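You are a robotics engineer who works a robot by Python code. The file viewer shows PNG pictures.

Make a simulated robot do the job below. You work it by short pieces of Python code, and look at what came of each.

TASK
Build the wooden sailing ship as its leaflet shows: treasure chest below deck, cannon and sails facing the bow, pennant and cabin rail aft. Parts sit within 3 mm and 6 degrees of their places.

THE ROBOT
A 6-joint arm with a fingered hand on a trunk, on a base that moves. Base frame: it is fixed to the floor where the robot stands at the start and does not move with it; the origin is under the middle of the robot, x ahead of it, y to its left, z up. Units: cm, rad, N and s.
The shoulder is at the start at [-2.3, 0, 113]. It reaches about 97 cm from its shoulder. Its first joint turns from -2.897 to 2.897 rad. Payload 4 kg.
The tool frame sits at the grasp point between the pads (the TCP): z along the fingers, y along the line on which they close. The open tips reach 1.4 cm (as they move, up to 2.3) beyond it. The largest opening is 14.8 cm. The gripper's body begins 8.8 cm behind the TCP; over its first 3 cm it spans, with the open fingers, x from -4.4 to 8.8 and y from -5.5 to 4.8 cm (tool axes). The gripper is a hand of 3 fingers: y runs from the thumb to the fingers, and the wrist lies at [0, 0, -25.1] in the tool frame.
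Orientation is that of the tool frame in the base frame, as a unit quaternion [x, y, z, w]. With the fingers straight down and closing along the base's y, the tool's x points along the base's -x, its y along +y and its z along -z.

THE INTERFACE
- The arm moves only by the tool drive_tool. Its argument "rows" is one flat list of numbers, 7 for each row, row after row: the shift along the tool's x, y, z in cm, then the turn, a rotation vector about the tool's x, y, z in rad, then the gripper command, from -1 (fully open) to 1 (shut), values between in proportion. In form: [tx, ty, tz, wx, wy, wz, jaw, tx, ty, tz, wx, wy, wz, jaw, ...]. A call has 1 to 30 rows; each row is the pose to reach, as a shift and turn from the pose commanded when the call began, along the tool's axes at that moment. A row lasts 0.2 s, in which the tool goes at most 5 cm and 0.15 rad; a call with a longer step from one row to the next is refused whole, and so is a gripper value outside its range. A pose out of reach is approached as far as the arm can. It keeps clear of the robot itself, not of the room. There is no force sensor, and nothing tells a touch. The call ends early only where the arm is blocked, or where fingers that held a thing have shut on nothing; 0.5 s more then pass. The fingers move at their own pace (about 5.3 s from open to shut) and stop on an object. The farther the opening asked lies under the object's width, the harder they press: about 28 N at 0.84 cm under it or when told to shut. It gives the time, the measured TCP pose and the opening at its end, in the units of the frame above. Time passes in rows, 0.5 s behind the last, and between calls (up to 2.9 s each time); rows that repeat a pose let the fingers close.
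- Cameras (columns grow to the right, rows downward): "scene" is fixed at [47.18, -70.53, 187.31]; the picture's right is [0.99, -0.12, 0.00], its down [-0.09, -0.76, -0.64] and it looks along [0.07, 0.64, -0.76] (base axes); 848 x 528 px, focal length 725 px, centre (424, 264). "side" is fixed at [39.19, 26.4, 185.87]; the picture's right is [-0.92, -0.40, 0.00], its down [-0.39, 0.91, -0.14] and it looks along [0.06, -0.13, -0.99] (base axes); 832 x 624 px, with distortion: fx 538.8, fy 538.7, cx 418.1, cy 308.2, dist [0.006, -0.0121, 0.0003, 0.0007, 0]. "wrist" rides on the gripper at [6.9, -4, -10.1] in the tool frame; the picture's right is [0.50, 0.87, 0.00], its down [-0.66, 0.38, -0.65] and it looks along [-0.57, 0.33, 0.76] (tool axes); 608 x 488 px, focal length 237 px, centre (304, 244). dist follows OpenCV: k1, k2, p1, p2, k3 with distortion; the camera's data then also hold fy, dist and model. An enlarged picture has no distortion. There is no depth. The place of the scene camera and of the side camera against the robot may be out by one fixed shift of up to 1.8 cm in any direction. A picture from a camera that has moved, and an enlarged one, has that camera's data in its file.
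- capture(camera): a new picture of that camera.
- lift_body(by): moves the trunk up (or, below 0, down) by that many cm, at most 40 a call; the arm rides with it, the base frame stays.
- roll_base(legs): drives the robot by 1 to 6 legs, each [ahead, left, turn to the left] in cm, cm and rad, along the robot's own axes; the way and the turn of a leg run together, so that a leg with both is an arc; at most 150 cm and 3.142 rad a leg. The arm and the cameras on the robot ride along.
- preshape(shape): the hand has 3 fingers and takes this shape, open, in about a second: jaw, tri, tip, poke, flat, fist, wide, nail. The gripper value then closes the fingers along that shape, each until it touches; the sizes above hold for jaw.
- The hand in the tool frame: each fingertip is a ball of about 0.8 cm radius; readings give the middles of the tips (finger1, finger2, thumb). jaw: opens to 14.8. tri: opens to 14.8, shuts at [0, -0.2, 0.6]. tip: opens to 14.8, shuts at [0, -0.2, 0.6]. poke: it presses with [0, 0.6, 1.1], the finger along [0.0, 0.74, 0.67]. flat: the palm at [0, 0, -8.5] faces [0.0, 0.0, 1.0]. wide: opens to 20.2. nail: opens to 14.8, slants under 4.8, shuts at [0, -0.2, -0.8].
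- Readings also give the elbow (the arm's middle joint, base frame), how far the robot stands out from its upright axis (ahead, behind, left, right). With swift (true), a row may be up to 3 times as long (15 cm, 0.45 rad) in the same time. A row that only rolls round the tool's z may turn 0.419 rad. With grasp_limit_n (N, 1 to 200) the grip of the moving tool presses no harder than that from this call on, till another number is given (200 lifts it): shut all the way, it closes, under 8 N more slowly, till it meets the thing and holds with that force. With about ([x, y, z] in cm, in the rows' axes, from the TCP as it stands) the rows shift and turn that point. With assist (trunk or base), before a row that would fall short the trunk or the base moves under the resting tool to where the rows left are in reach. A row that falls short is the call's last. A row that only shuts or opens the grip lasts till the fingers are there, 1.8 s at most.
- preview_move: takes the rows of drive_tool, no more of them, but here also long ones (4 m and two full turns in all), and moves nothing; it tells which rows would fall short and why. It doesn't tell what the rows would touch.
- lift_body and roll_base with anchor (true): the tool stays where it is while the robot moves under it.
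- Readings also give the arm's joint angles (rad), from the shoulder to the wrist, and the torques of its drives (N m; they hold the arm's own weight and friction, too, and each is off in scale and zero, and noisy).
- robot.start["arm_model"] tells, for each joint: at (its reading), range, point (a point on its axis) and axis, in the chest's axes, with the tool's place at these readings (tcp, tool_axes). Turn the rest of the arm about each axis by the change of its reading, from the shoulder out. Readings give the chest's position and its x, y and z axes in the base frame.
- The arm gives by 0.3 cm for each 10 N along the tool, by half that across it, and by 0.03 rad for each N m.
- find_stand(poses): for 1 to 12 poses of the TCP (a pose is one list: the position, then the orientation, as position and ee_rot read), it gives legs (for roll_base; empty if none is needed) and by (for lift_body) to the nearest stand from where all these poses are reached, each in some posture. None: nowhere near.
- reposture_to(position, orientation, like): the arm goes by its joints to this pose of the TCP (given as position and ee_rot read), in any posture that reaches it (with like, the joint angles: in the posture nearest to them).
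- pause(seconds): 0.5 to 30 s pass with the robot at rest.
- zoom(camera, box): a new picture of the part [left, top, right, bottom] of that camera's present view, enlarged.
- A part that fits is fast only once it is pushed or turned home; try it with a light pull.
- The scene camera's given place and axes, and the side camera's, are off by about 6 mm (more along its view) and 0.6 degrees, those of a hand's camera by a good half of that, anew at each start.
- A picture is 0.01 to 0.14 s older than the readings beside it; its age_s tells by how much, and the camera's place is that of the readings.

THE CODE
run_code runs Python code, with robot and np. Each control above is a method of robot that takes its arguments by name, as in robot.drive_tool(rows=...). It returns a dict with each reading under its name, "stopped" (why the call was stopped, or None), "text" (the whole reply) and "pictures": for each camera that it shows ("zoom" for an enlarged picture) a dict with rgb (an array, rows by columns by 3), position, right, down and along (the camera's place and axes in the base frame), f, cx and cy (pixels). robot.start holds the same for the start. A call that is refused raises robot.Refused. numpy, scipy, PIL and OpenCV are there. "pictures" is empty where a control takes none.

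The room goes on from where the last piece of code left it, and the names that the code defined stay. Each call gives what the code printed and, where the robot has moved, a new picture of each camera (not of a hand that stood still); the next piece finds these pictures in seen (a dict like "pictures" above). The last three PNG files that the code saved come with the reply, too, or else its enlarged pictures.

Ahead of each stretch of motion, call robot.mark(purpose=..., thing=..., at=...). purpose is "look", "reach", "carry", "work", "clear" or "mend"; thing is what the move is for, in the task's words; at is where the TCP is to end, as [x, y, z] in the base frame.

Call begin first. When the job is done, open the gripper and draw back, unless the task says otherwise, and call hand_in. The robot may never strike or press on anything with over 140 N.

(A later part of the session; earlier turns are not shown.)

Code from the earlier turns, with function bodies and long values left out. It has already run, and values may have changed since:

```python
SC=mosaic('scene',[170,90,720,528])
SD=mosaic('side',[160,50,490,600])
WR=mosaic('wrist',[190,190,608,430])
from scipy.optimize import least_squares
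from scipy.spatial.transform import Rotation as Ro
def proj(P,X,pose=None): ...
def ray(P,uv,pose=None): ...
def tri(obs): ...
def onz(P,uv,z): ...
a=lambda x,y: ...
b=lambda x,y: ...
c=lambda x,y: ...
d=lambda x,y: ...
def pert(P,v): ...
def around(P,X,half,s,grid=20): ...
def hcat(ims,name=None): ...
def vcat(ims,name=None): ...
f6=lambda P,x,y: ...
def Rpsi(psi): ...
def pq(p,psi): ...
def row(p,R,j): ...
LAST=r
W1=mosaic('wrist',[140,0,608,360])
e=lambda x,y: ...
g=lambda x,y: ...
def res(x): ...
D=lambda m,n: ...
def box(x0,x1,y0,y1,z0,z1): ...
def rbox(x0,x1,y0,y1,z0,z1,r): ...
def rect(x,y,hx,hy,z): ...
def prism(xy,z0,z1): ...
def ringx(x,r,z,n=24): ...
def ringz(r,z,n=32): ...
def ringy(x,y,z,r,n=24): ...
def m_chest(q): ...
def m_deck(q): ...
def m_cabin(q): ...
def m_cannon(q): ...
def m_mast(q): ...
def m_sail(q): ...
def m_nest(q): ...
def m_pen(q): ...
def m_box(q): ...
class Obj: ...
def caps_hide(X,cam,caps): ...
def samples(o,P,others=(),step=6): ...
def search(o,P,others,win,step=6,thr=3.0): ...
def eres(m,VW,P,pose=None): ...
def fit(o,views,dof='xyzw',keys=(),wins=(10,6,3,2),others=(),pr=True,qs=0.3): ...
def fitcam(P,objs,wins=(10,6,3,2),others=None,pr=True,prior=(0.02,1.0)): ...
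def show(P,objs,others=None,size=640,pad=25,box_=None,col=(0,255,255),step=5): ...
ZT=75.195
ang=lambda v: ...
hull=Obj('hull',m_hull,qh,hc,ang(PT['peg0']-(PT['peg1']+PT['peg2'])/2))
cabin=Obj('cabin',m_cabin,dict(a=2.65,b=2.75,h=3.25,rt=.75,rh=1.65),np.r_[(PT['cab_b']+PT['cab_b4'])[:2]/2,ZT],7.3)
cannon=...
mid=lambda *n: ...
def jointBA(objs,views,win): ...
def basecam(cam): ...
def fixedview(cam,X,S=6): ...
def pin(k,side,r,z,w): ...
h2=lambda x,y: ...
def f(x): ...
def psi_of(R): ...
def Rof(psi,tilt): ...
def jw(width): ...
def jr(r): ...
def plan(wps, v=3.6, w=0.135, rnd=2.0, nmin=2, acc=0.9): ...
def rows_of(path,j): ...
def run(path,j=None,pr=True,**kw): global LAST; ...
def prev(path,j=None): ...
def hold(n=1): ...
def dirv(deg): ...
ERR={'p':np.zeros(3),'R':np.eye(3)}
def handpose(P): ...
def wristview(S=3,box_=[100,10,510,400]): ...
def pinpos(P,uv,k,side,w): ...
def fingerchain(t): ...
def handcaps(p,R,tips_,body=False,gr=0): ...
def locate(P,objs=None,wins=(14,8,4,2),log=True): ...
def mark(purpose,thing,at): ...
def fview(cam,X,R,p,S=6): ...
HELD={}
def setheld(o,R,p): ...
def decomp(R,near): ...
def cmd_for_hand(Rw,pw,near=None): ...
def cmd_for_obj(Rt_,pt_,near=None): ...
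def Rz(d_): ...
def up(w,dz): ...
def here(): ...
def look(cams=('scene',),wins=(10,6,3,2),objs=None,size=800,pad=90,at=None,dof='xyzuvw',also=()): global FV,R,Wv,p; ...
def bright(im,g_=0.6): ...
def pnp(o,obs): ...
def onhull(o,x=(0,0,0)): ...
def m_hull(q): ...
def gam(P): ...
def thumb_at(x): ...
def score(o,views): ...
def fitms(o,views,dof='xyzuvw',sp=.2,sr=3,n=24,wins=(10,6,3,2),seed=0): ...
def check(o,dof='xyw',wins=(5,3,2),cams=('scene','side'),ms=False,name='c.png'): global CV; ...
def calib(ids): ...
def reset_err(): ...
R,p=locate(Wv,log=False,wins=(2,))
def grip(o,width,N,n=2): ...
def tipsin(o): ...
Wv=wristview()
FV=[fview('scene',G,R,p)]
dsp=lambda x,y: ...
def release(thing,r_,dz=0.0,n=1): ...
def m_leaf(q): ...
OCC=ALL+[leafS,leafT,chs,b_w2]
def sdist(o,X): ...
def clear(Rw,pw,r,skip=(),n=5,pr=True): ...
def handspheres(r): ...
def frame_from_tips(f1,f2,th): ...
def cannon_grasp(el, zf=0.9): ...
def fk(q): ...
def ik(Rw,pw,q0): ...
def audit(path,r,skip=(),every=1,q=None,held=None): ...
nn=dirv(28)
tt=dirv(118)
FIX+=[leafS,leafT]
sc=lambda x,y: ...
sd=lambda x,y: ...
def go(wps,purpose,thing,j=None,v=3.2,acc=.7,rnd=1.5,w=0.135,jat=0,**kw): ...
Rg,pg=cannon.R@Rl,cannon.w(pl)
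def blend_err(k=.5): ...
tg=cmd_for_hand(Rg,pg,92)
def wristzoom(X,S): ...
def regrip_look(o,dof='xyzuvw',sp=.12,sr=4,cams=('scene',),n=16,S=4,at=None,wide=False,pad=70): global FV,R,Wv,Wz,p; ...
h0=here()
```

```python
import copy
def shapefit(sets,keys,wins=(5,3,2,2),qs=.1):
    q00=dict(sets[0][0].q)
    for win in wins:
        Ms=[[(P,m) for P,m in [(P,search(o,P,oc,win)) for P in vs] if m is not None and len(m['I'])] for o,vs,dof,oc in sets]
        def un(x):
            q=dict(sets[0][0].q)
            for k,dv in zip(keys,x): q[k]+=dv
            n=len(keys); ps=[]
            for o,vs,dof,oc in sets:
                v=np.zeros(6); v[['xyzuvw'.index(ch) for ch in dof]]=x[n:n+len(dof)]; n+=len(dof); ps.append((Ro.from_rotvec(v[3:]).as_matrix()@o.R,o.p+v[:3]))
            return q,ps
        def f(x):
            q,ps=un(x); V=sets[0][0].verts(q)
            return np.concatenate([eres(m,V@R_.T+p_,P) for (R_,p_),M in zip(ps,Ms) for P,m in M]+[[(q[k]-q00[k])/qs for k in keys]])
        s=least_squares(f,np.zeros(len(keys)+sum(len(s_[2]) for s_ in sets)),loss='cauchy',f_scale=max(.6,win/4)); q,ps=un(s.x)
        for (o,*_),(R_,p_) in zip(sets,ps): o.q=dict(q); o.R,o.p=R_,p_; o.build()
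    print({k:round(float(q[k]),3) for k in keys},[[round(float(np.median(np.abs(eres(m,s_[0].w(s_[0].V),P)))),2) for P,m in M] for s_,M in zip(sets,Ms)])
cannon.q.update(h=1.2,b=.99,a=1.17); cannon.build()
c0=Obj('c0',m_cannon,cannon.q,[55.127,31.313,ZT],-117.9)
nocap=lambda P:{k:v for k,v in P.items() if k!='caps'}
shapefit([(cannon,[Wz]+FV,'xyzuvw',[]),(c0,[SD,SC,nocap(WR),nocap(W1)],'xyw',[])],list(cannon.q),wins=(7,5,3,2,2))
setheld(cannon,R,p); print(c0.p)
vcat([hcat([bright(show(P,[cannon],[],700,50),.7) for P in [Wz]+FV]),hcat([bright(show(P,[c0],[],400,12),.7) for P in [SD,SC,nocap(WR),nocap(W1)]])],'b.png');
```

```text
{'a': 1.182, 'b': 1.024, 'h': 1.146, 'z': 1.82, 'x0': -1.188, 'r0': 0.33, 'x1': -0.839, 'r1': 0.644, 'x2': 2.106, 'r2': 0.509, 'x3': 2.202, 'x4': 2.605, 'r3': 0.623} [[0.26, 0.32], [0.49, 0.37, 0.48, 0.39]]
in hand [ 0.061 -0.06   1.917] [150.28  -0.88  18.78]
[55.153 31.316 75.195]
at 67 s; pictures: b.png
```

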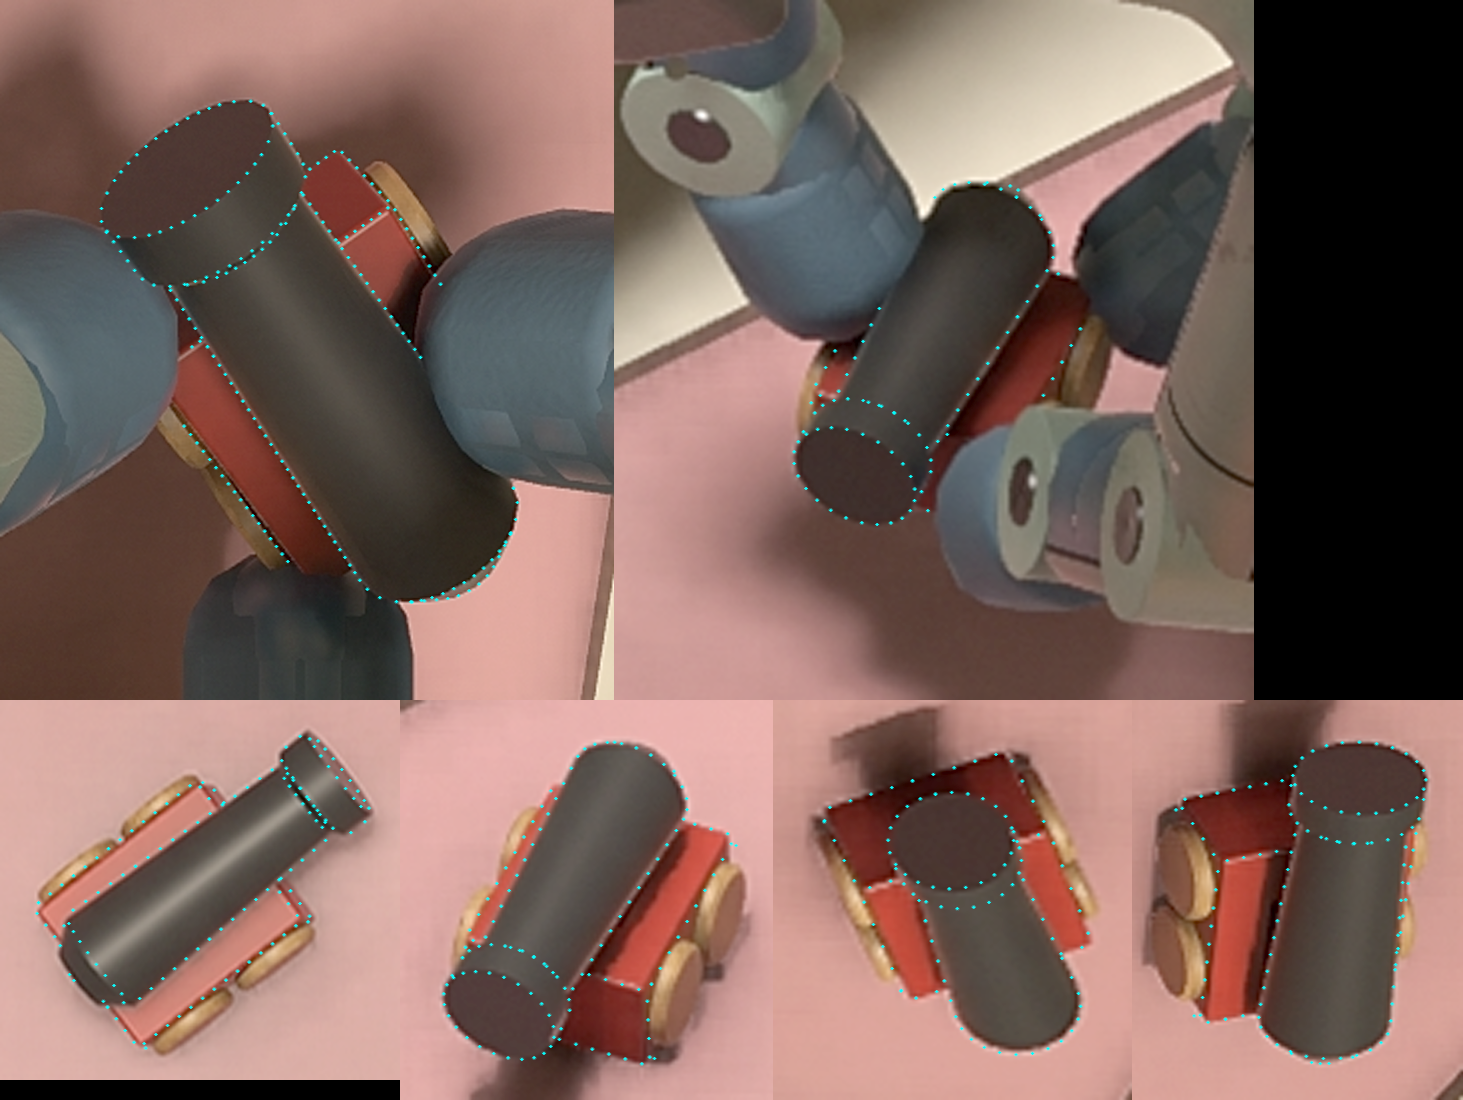

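```python
cannon.q.update(a=1.195,b=.99,h=1.17,z=1.83,x0=-1.2,x1=-.9,r1=.635,x2=2.1,r2=.5,x3=2.2,x4=2.6,r3=.623); cannon.build()
fitms(cannon,[Wz],'xyzuvw',sp=.08,sr=2,n=20,wins=(6,3,2)); setheld(cannon,R,p)
reset_err()
tg=cmd_for_obj(hull.R,hull.w([9.2,0,1.5]),148); h0=here()
wps=[(h0[0]-3*nn-3.5*tt+[0,0,4.5],h0[1],h0[2]),(np.array([63,10,88.5]),h0[1]+25,(h0[2]+tg[2])/2),(tg[0]+[-1.5,2.5,3.3],tg[1],tg[2]),up(tg,1.2),tg]
path=plan(wps,v=3.0,acc=.5,rnd=1.2); audit(path,2.1,[cannon],2,held=cannon);
```

```text
scores [0.64 0.62 0.62 0.61 0.61 0.61 0.61 0.54]
cannon [54.785 30.466 78.222] [-117.48   -1.83   -2.7 ] {} [(153, 167, 0.2)]
in hand [ 0.048 -0.093  2.   ] [149.86  -1.75  18.4 ]
0 [55.6 30.  80.3 92.1] [-0.14  0.77  1.81  0.43  0.71 -1.53] [(1.97, 'leafT', 'f1j'), (2.7, 'fmast', 'body')] (3.69, 'b_gp')
2 [55.3 28.6 81.6 92.1] [-0.12  0.73  1.85  0.42  0.71 -1.55] [(3.04, 'leafT', 'f1j'), (3.82, 'fmast', 'body')] (4.32, 'b_gp')
4 [54.9 25.8 84.2 92.6] [-0.07  0.65  1.92  0.39  0.73 -1.58] [(5.94, 'fmast', 'f21'), (6.15, 'leafT', 'f1j')] (6.45, 'chs')
6 [57.1 21.  85.7 99.5] [ 0.02  0.62  1.89  0.29  0.8  -1.7 ] [(6.15, 'fmast', 'f21'), (6.52, 'hull', 'thj')] (6.9, 'nest')
8 [ 59.8  15.9  87.  107.6] [ 0.11  0.62  1.83  0.19  0.87 -1.84] [(4.31, 'hull', 'th0'), (7.25, 'deck', 'thj')] (5.25, 'hull')
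10 [ 62.6  10.9  88.3 115.8] [ 0.19  0.63  1.75  0.11  0.94 -2.  ] [(4.25, 'hull', 'th0'), (4.96, 'deck', 'th0')] (4.91, 'hull')
12 [ 65.7   5.9  88.4 124.4] [ 0.27  0.68  1.64  0.03  1.01 -2.17] [(4.36, 'hull', 'f20'), (4.73, 'deck', 'th0')] (4.1, 'hull')
14 [ 68.9   0.9  88.2 133.1] [ 0.34  0.75  1.5  -0.03  1.07 -2.36] [(3.26, 'deck', 'th0'), (5.2, 'hull', 'th0')] (3.28, 'deck')
16 [ 72.   -4.1  88.1 141.8] [ 0.4   0.83  1.34 -0.08  1.14 -2.54] [(3.17, 'deck', 'f20'), (5.05, 'hull', 'th0')] (2.93, 'deck')
18 [ 74.6  -8.1  87.4 147.6] [ 0.45  0.92  1.18 -0.12  1.21 -2.68] [(3.32, 'hull', 'th0'), (3.72, 'deck', 'th0')] (3.19, 'hull')
20 [ 75.6  -9.8  85.6 147.8] [ 0.47  0.99  1.09 -0.12  1.22 -2.7 ] [(1.61, 'hull', 'th0'), (1.95, 'deck', 'f20')] (1.42, 'hull')
22 [ 75.7 -10.   84.7 147.8] [ 0.47  1.01  1.08 -0.12  1.21 -2.71] [(1.11, 'deck', 'f20'), (1.25, 'hull', 'th0')] (0.86, 'hull')
at 67 s; pictures: none, as the robot has not moved
```

```python
go(wps,'carry','cannon',v=3.0,acc=.5,rnd=1.2)
regrip_look(cannon,cams=('scene','side'),n=20,sp=.08,sr=2,pad=50)
```

```text
23 rows t 72.4 cmd [ 75.745 -10.034  84.719] read [75.99, -9.78, 84.45] w 2.4 [[1.61, 0.89, 0.49], [-1.62, 0.92, 0.58], [-0.06, -1.88, 0.43]] q [0.473, 1.011, 0.0, 1.084, -0.126, 1.21, -2.7] tq [1.62, -29.22, 0.65, -3.96, -0.19, 0.17, -0.06]
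cam [-0.315  0.078 -0.22 ] [-0.096  0.076 -0.079] 1352 1367 0.2
hand [75.732 -9.895 84.65 ] psi 146.15 err [-0.013  0.139 -0.069] [-0.315  0.078 -0.22 ]
scores [0.59 0.59 0.58 0.57 0.57 0.55 0.55 0.55]
cannon [ 75.077 -10.212  82.804] [-61.37   1.83  -2.13] {} [(156, 168, 0.33), (79, 80, 0.69), (72, 78, 0.26)]
in hand [0.101 0.026 1.981] [151.34  -0.06  16.45]
tips in cannon [[-0.03, -1.25, 1.92], [-1.61, 1.43, 1.04], [1.6, 1.45, 1.19]]
cannon on hull [ 9.064 -0.16   1.442] [ 0.64  1.83 -2.13]
at 72 s; pictures: scene, wrist, side, b.png
```

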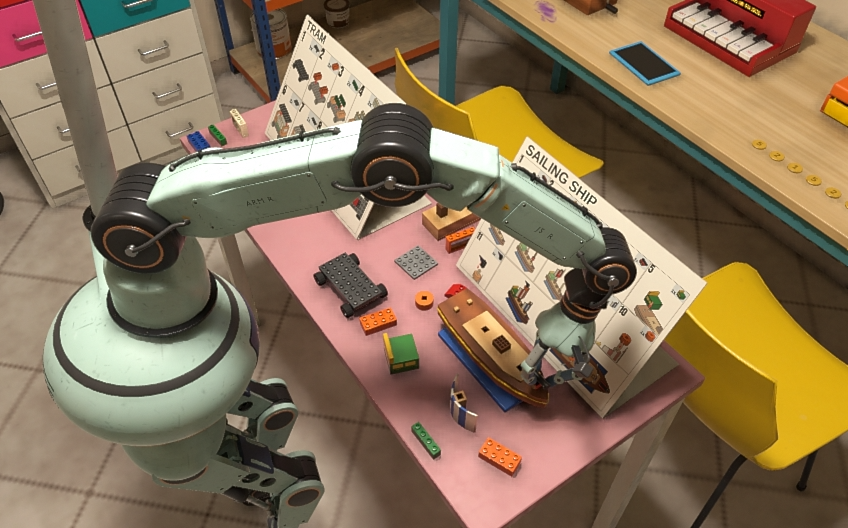

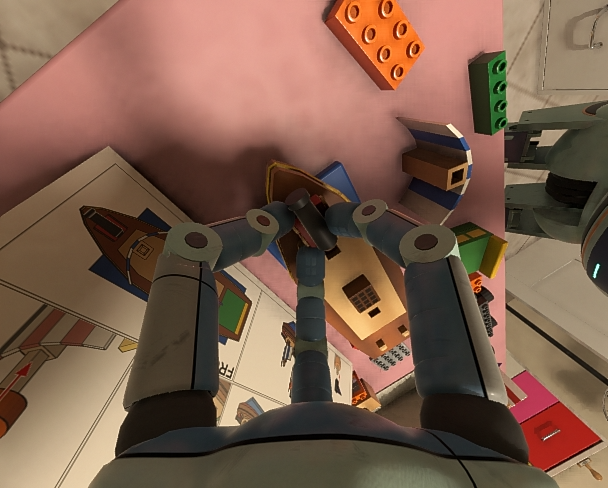

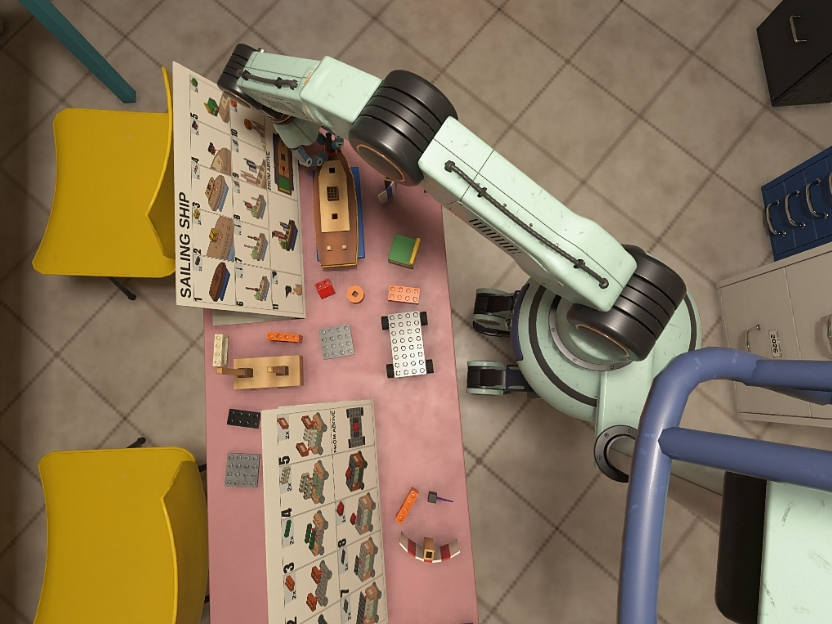

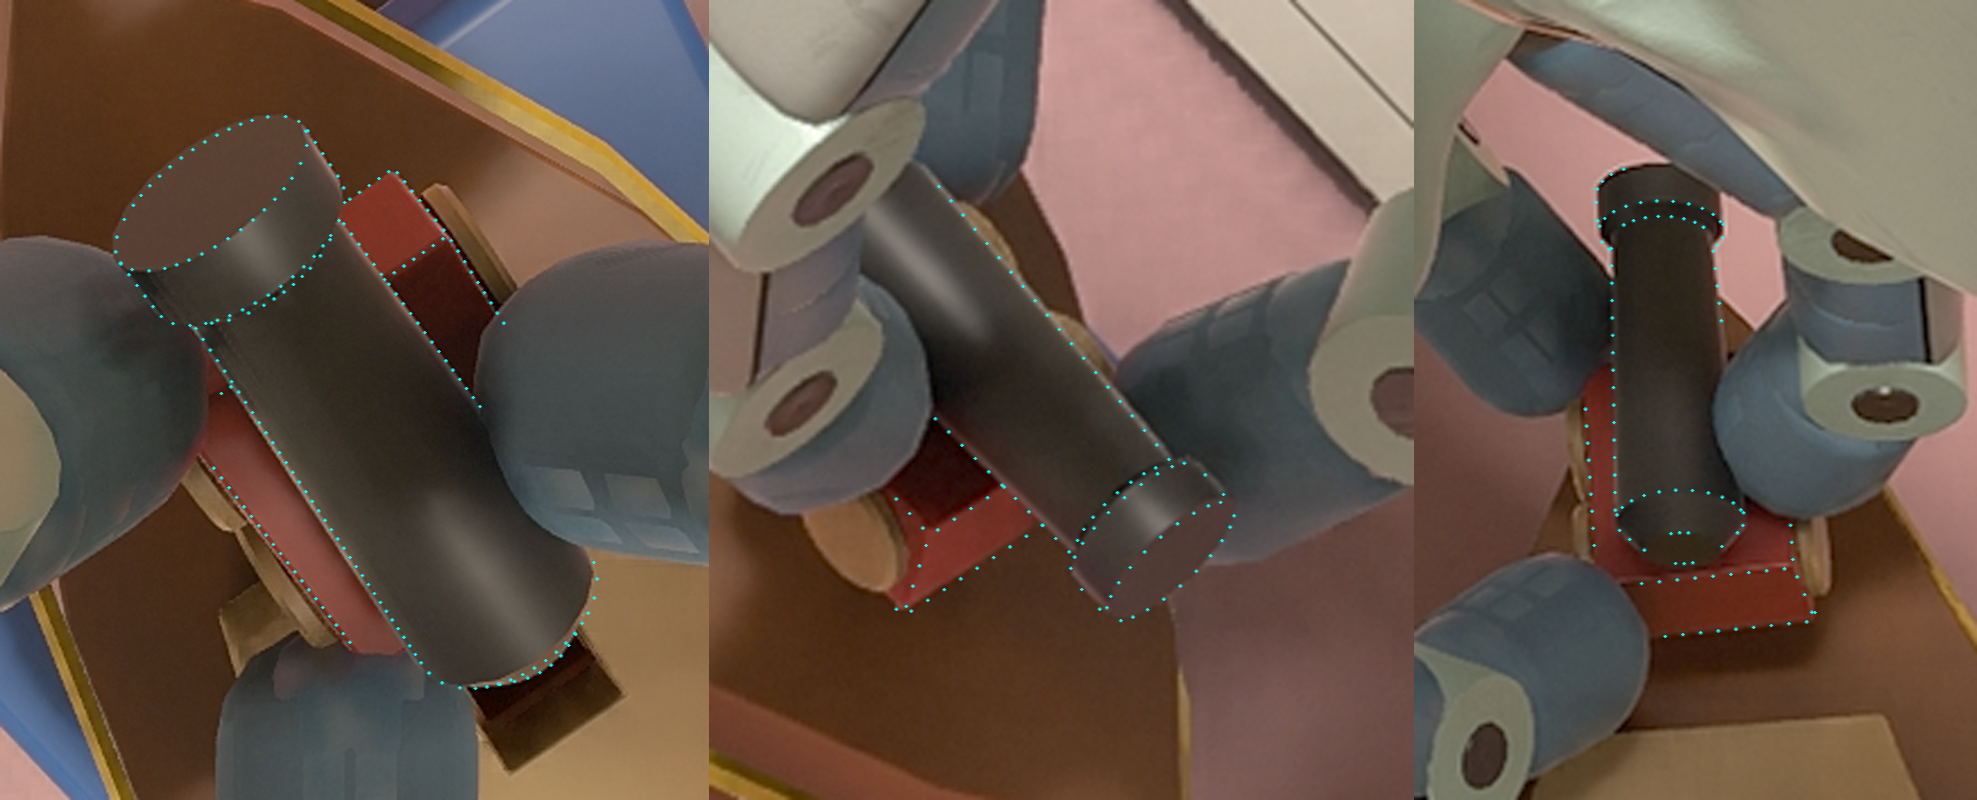

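```python
c0=Obj('c0',m_cannon,cannon.q,[55.127,31.313,ZT],-117.9)
shapefit([(cannon,[Wz]+FV,'xyzuvw',[]),(c0,[SD,SC,nocap(WR),nocap(W1)],'xyw',[])],list(cannon.q),wins=(4,3,2,2))
setheld(cannon,R,p); onhull(cannon)
hcat([bright(show(P,[cannon],[],700,30),.7) for P in [Wz]+FV],'b.png');
```

```text
{'a': 1.193, 'b': 0.995, 'h': 1.152, 'z': 1.819, 'x0': -1.18, 'r0': 0.367, 'x1': -0.881, 'r1': 0.625, 'x2': 2.118, 'r2': 0.514, 'x3': 2.183, 'x4': 2.584, 'r3': 0.63} [[0.35, 0.79, 0.4], [0.54, 0.44, 0.45, 0.33]]
in hand [0.101 0.02  1.97 ] [151.34   0.21  16.24]
cannon on hull [ 9.069 -0.153  1.452] [ 0.56  2.09 -2.34]
at 72 s; pictures: b.png
```

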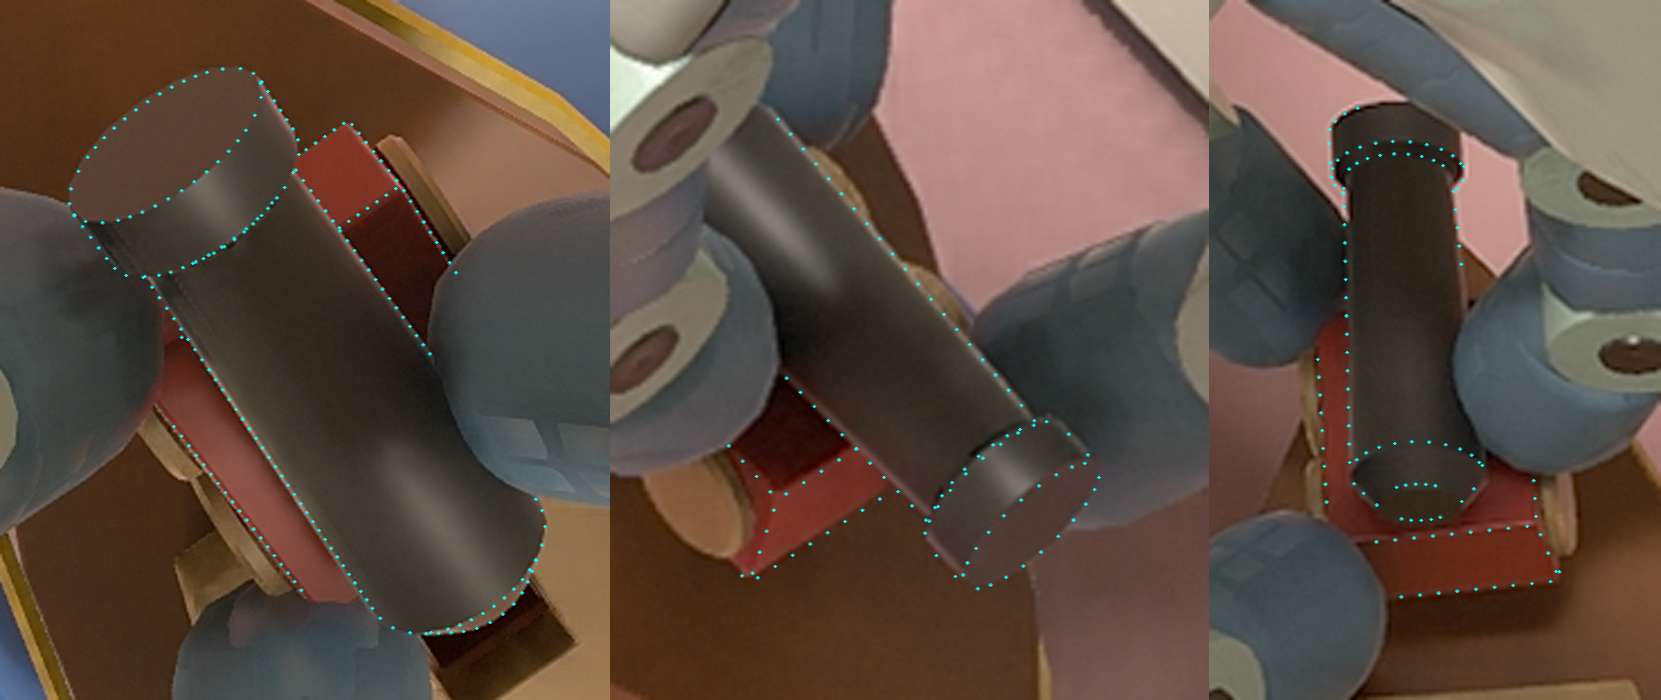

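```python
blend_err(.3)
tg=cmd_for_obj(hull.R,hull.w([9.2,0,0.5]))
go([up(tg,.8),tg],'carry','cannon',v=.3,acc=.15,rnd=.05,w=.03)
regrip_look(cannon,cams=('scene','side'),n=20,sp=.1,sr=3,pad=50)
```

```text
7 rows t 74.3 cmd [ 75.828 -10.052  83.768] read [76.13, -9.94, 83.57] w 2.53 [[1.61, 0.89, 0.49], [-1.62, 0.92, 0.58], [-0.06, -1.88, 0.43]] q [0.471, 0.99, 0.0, 1.15, -0.134, 1.115, -2.674] tq [2.06, -28.1, 0.59, -4.12, -0.36, 0.04, -0.1]
cam [-0.105  0.155  0.292] [ 0.062 -0.024  0.072] 1266 1281 0.19
hand [75.831 -9.978 83.792] psi 146.0 err [0.003 0.073 0.024] [-0.326  0.208  0.138]
scores [0.63 0.63 0.63 0.63 0.63 0.63 0.63 0.63]
cannon [ 75.282 -10.316  81.961] [-62.74  -0.98  -0.18] {} [(167, 169, 0.36), (90, 92, 0.41), (66, 72, 0.42)]
in hand [0.101 0.022 1.938] [150.08  -0.42  16.25]
tips in cannon [[0.01, -1.27, 1.88], [-1.63, 1.39, 1.02], [1.58, 1.46, 1.13]]
cannon on hull [ 9.252 -0.028  0.599] [-0.73 -0.98 -0.18]
at 74 s; pictures: scene, wrist, side, b.png
```

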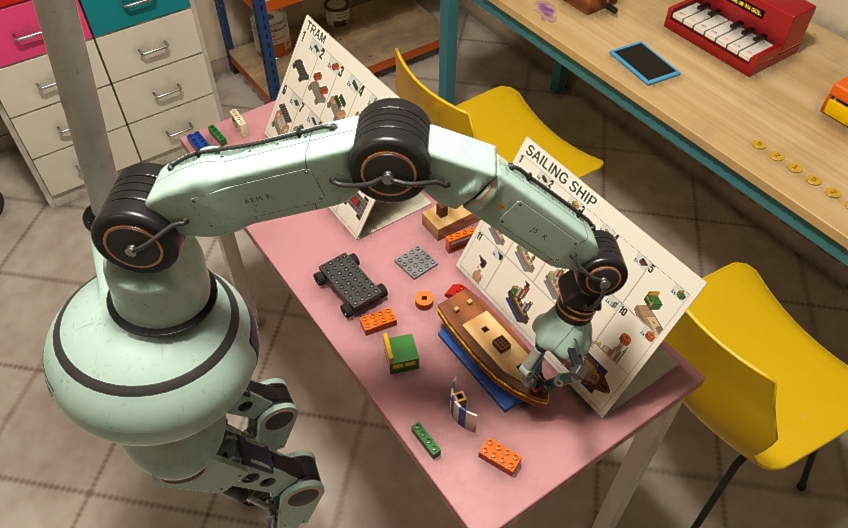

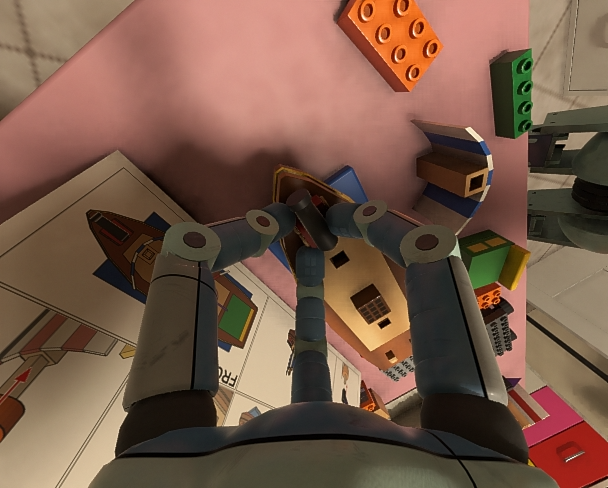

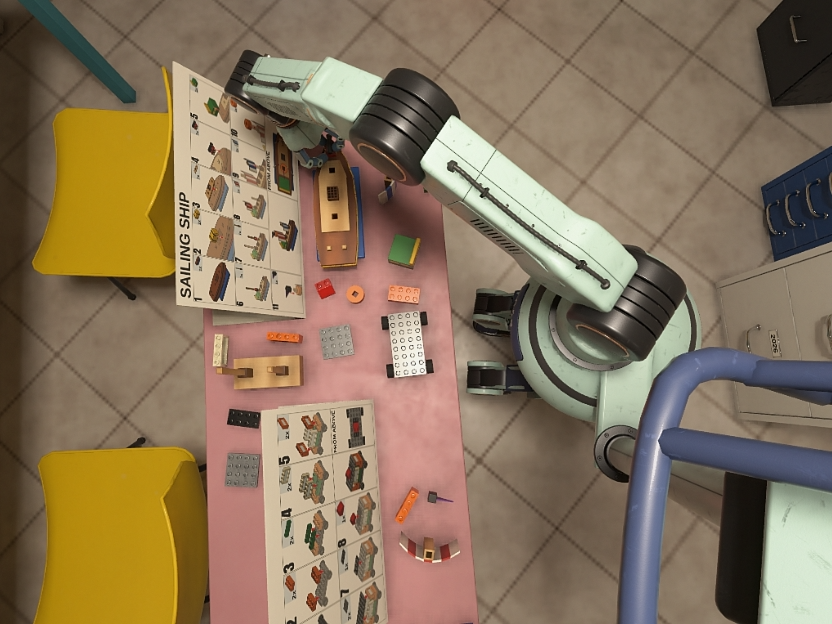

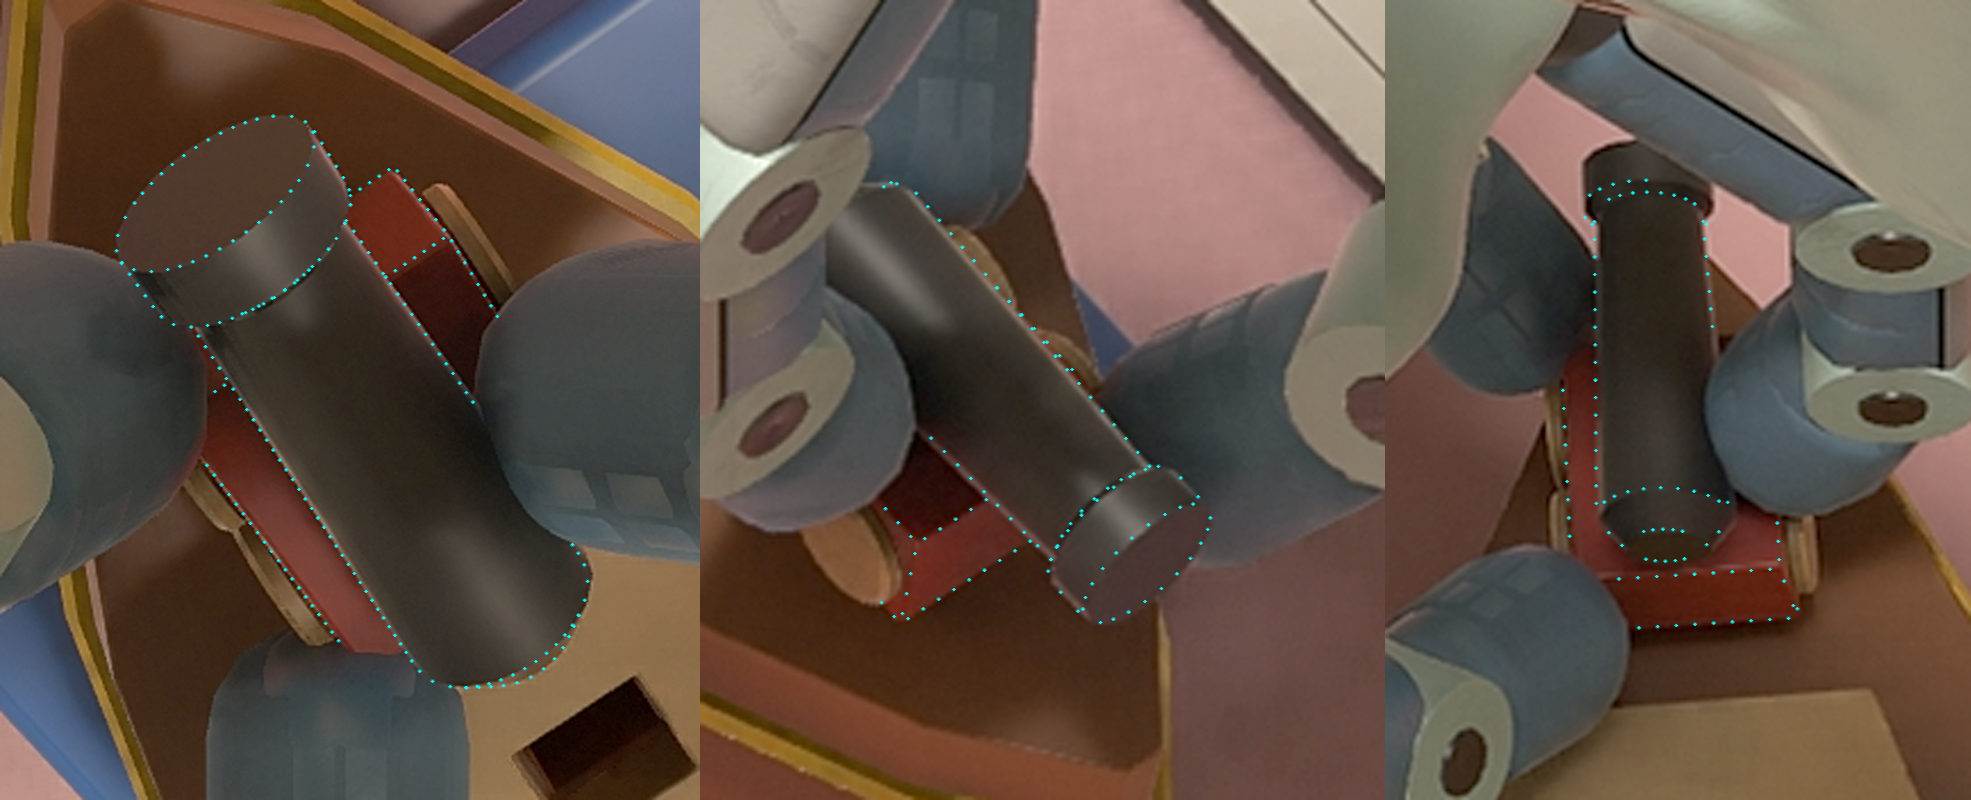

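```python
release('cannon',2.55)
cannon.R=hull.R.copy(); cannon.p=hull.w([9.2,0,0])
regrip_look(cannon,cams=('scene','side'),n=20,sp=.1,sr=3,pad=50)
```

```text
1 rows t 75.5 cmd [ 75.828 -10.052  83.768] read [75.87, -9.93, 83.57] w 3.37 [[2.17, 1.2, 0.48], [-2.12, 1.27, 0.61], [0.0, -2.54, 0.6]] q [0.471, 0.991, 0.0, 1.148, -0.134, 1.114, -2.674] tq [1.54, -27.87, 0.78, -3.92, -0.09, 0.18, -0.1]
cam [-0.036 -0.032  0.013] [ 0.01  -0.015 -0.066] 1239 1250 0.19
hand [ 75.846 -10.001  83.72 ] psi 146.01 err [ 0.018  0.051 -0.048] [-0.362  0.177  0.15 ]
scores [0.63 0.63 0.63 0.63 0.63 0.63 0.63 0.63]
cannon [ 75.274 -10.281  81.413] [-62.5   -0.36  -0.58] {} [(214, 219, 0.47), (96, 99, 0.37), (97, 104, 0.39)]
tips in cannon [[0.06, -1.9, 2.53], [-2.12, 1.62, 1.39], [2.24, 1.65, 1.4]]
cannon on hull [ 9.217 -0.019  0.051] [-0.49 -0.36 -0.58]
at 76 s; pictures: scene, wrist, side, b.png
```

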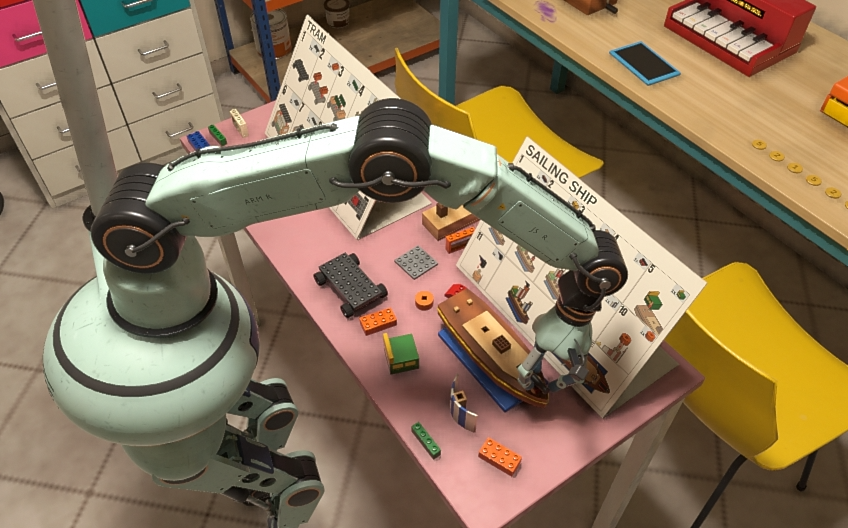

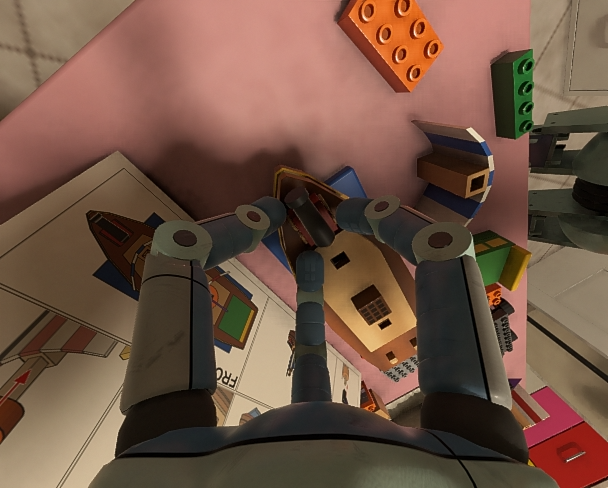

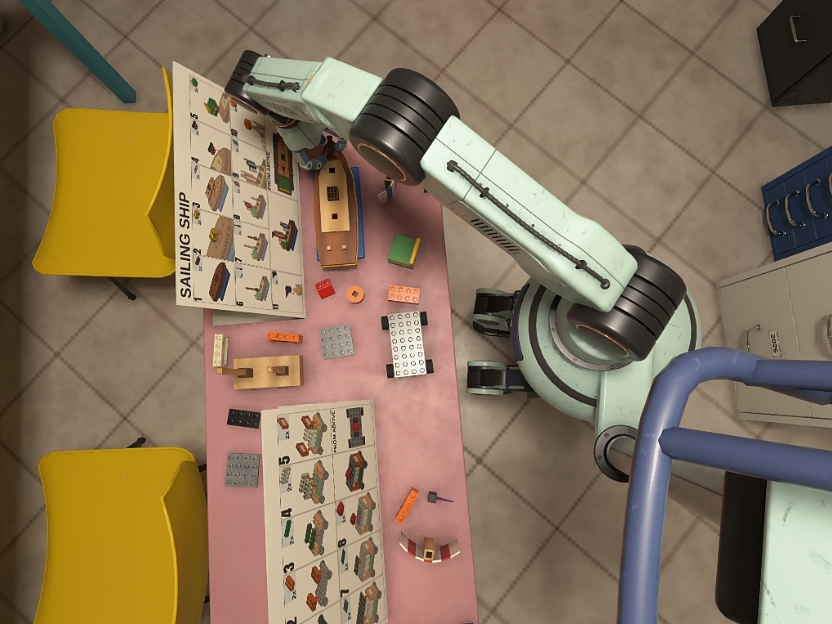

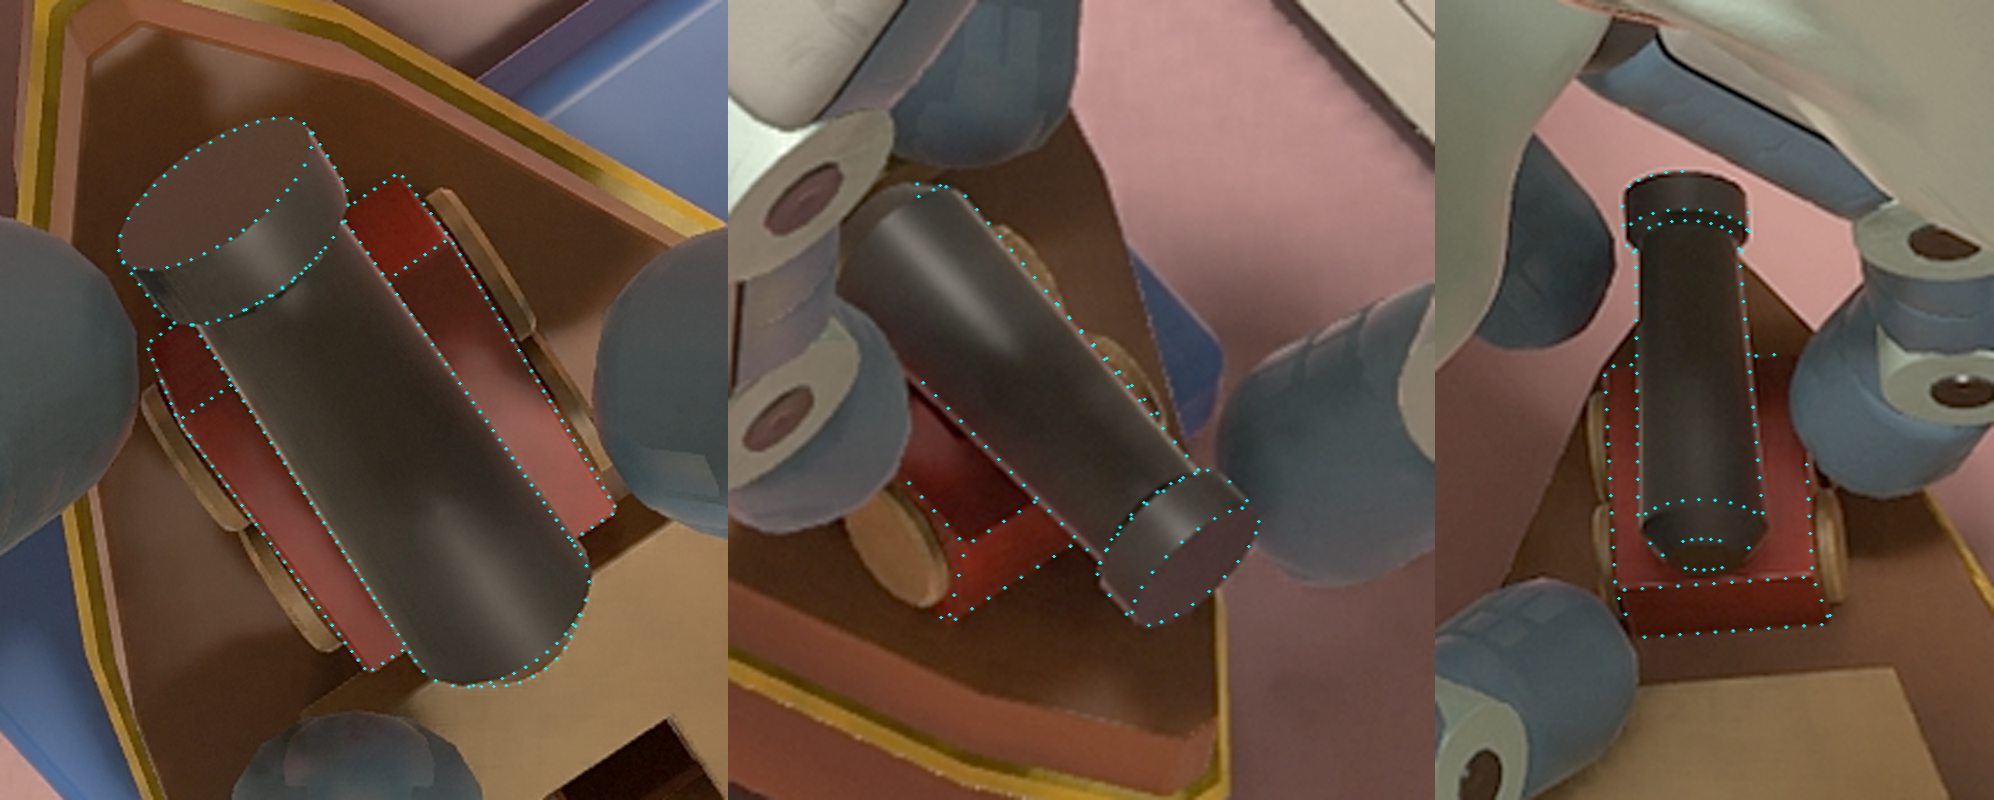

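```python
FIX.append(cannon); reset_err()
def diag_grasp(ax,by,z):
    # single tip on corner (-ax,-by), the others on faces +x and +y
    s_=np.array([-ax,-by,z])-0.8*dirv(45)
    def f(x):
        c_=s_+x[0]*dirv(x[1]); return [(c_+x[0]*dirv(x[1]+60))[1]-by-.8,(c_+x[0]*dirv(x[1]-60))[0]-ax-.8]
    x=least_squares(f,[3,45.]).x; return s_+x[0]*dirv(x[1])+[0,0,.6],x[1],x[0]
pl,ps,r_=diag_grasp(cabin.q['a'],cabin.q['b'],2.1); print(pl,ps,r_)
Rg,pg=cabin.R@Rpsi(ps),cabin.w(pl)
tg=cmd_for_hand(Rg,pg,53); h0=here()
wps=[(h0[0]+.3*nn+[0,0,3.5],h0[1],h0[2]),(h0[0]+[-5,3,5],h0[1]-15,h0[2]*.8),(tg[0]+[3,-1.5,8.5],tg[1]+8,tg[2]),up(tg,4.8)]
path=plan(wps,v=3.0,acc=.6,rnd=1.3); q=audit(path,4.8,[],2); clear(Rg,pg,4.8); print(ik(Rg,pg,q))
```

```text
[-0.496 -0.326  2.7  ] 47.46495970411778 4.08379713064569
0 [ 75.9 -10.   84.1 146.9] [ 0.47  0.98  1.15 -0.13  1.12 -2.68] [(0.03, 'deck', 'f20'), (0.67, 'hull', 'f20')] 
2 [ 75.9  -9.9  86.3 146.5] [ 0.47  0.94  1.16 -0.13  1.15 -2.67] [(1.98, 'cannon', 'th0'), (2.24, 'deck', 'f20')] 
4 [ 73.2  -8.3  88.1 138.6] [ 0.46  0.82  1.35 -0.11  1.05 -2.53] [(2.52, 'cannon', 'th0'), (3.09, 'deck', 'f20')] 
6 [ 69.6  -6.5  88.6 125.8] [ 0.45  0.7   1.58 -0.09  0.91 -2.3 ] [(3.1, 'deck', 'f20'), (3.85, 'cannon', 'th0')] 
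8 [ 66.9  -5.2  88.1 113. ] [ 0.45  0.64  1.73 -0.06  0.79 -2.08] [(2.72, 'deck', 'f20'), (4.68, 'hull', 'f20')] 
10 [ 64.1  -3.9  87.7 100.1] [ 0.45  0.58  1.88 -0.03  0.67 -1.87] [(2.85, 'deck', 'f20'), (4.37, 'hull', 'f20')] 
12 [61.4 -2.6 87.2 87.2] [ 0.44  0.52  2.01  0.01  0.56 -1.68] [(3.49, 'deck', 'f20'), (4.1, 'hull', 'f20')] 
14 [58.7 -1.3 86.8 74.3] [ 0.43  0.48  2.14  0.07  0.44 -1.5 ] [(3.26, 'deck', 'f20'), (3.86, 'hull', 'f20')] 
16 [56.1 -0.  85.9 62.4] [ 0.42  0.45  2.25  0.16  0.33 -1.36] [(3.17, 'hull', 'f20'), (3.66, 'deck', 'f20')] 
18 [54.   1.  83.5 56.5] [ 0.4   0.49  2.32  0.23  0.22 -1.31] [(2.08, 'cabin', 'f10'), (3.54, 'hull', 'f2j')] 
20 [53.3  1.4 82.6 54.6] [ 0.39  0.51  2.34  0.27  0.18 -1.31] [(1.52, 'cabin', 'f10'), (4.02, 'hull', 'f21')] 
[(0.66, 'cabin', 'f10'), (1.28, 'table', 'f10'), (1.8, 'b_p', 'f10'), (3.87, 'hull', 'f2j'), (5.16, 'deck', 'f2j')]
[ 0.383  0.651  0.     2.31   0.654  0.078 -1.69 ]
at 76 s; pictures: none, as the robot has not moved
```

```python
def reset_err(): ERR['p']=np.array([.0,.09,.02]); ERR['R']=np.eye(3)
reset_err(); tg=cmd_for_hand(Rg,pg,53)
wps=[(h0[0]+.3*nn+[0,0,3.5],h0[1],h0[2]),(h0[0]+[-5,3,5],h0[1]-15,h0[2]*.8),(tg[0]+[3,-1.5,8.5],tg[1]+5,tg[2]),up(tg,5.5),tg]
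go(wps,'reach','cabin',jr(4.8),v=3.0,acc=.45,rnd=1.1,jat=3)
look(at=cabin.p+[0,0,2]); tipsin(cabin); print('off',p-pg)
```

```text
25 rows t 80.8 cmd [53.344  1.38  77.875] read [53.41, 1.51, 77.52] w 7.96 [[4.04, 2.39, 0.69], [-4.24, 2.36, 0.57], [0.06, -4.84, 0.59]] q [0.379, 0.66, 0.0, 2.306, 0.639, 0.077, -1.677] tq [0.61, -19.67, 0.64, -0.54, -0.01, -0.03, -0.08]
cam [0.044 0.266 0.271] [-0.04  -0.091 -0.006] 685 762 0.28
hand [53.259  1.427 77.85 ] psi 54.83 err [-0.085  0.047 -0.025] [0.044 0.266 0.271]
tips in cabin [[-1.97, 4.13, 1.98], [4.14, -1.46, 2.06], [-3.89, -3.9, 2.08]]
off [-0.085 -0.043 -0.045]
at 81 s; pictures: scene, wrist, side, b.png
```

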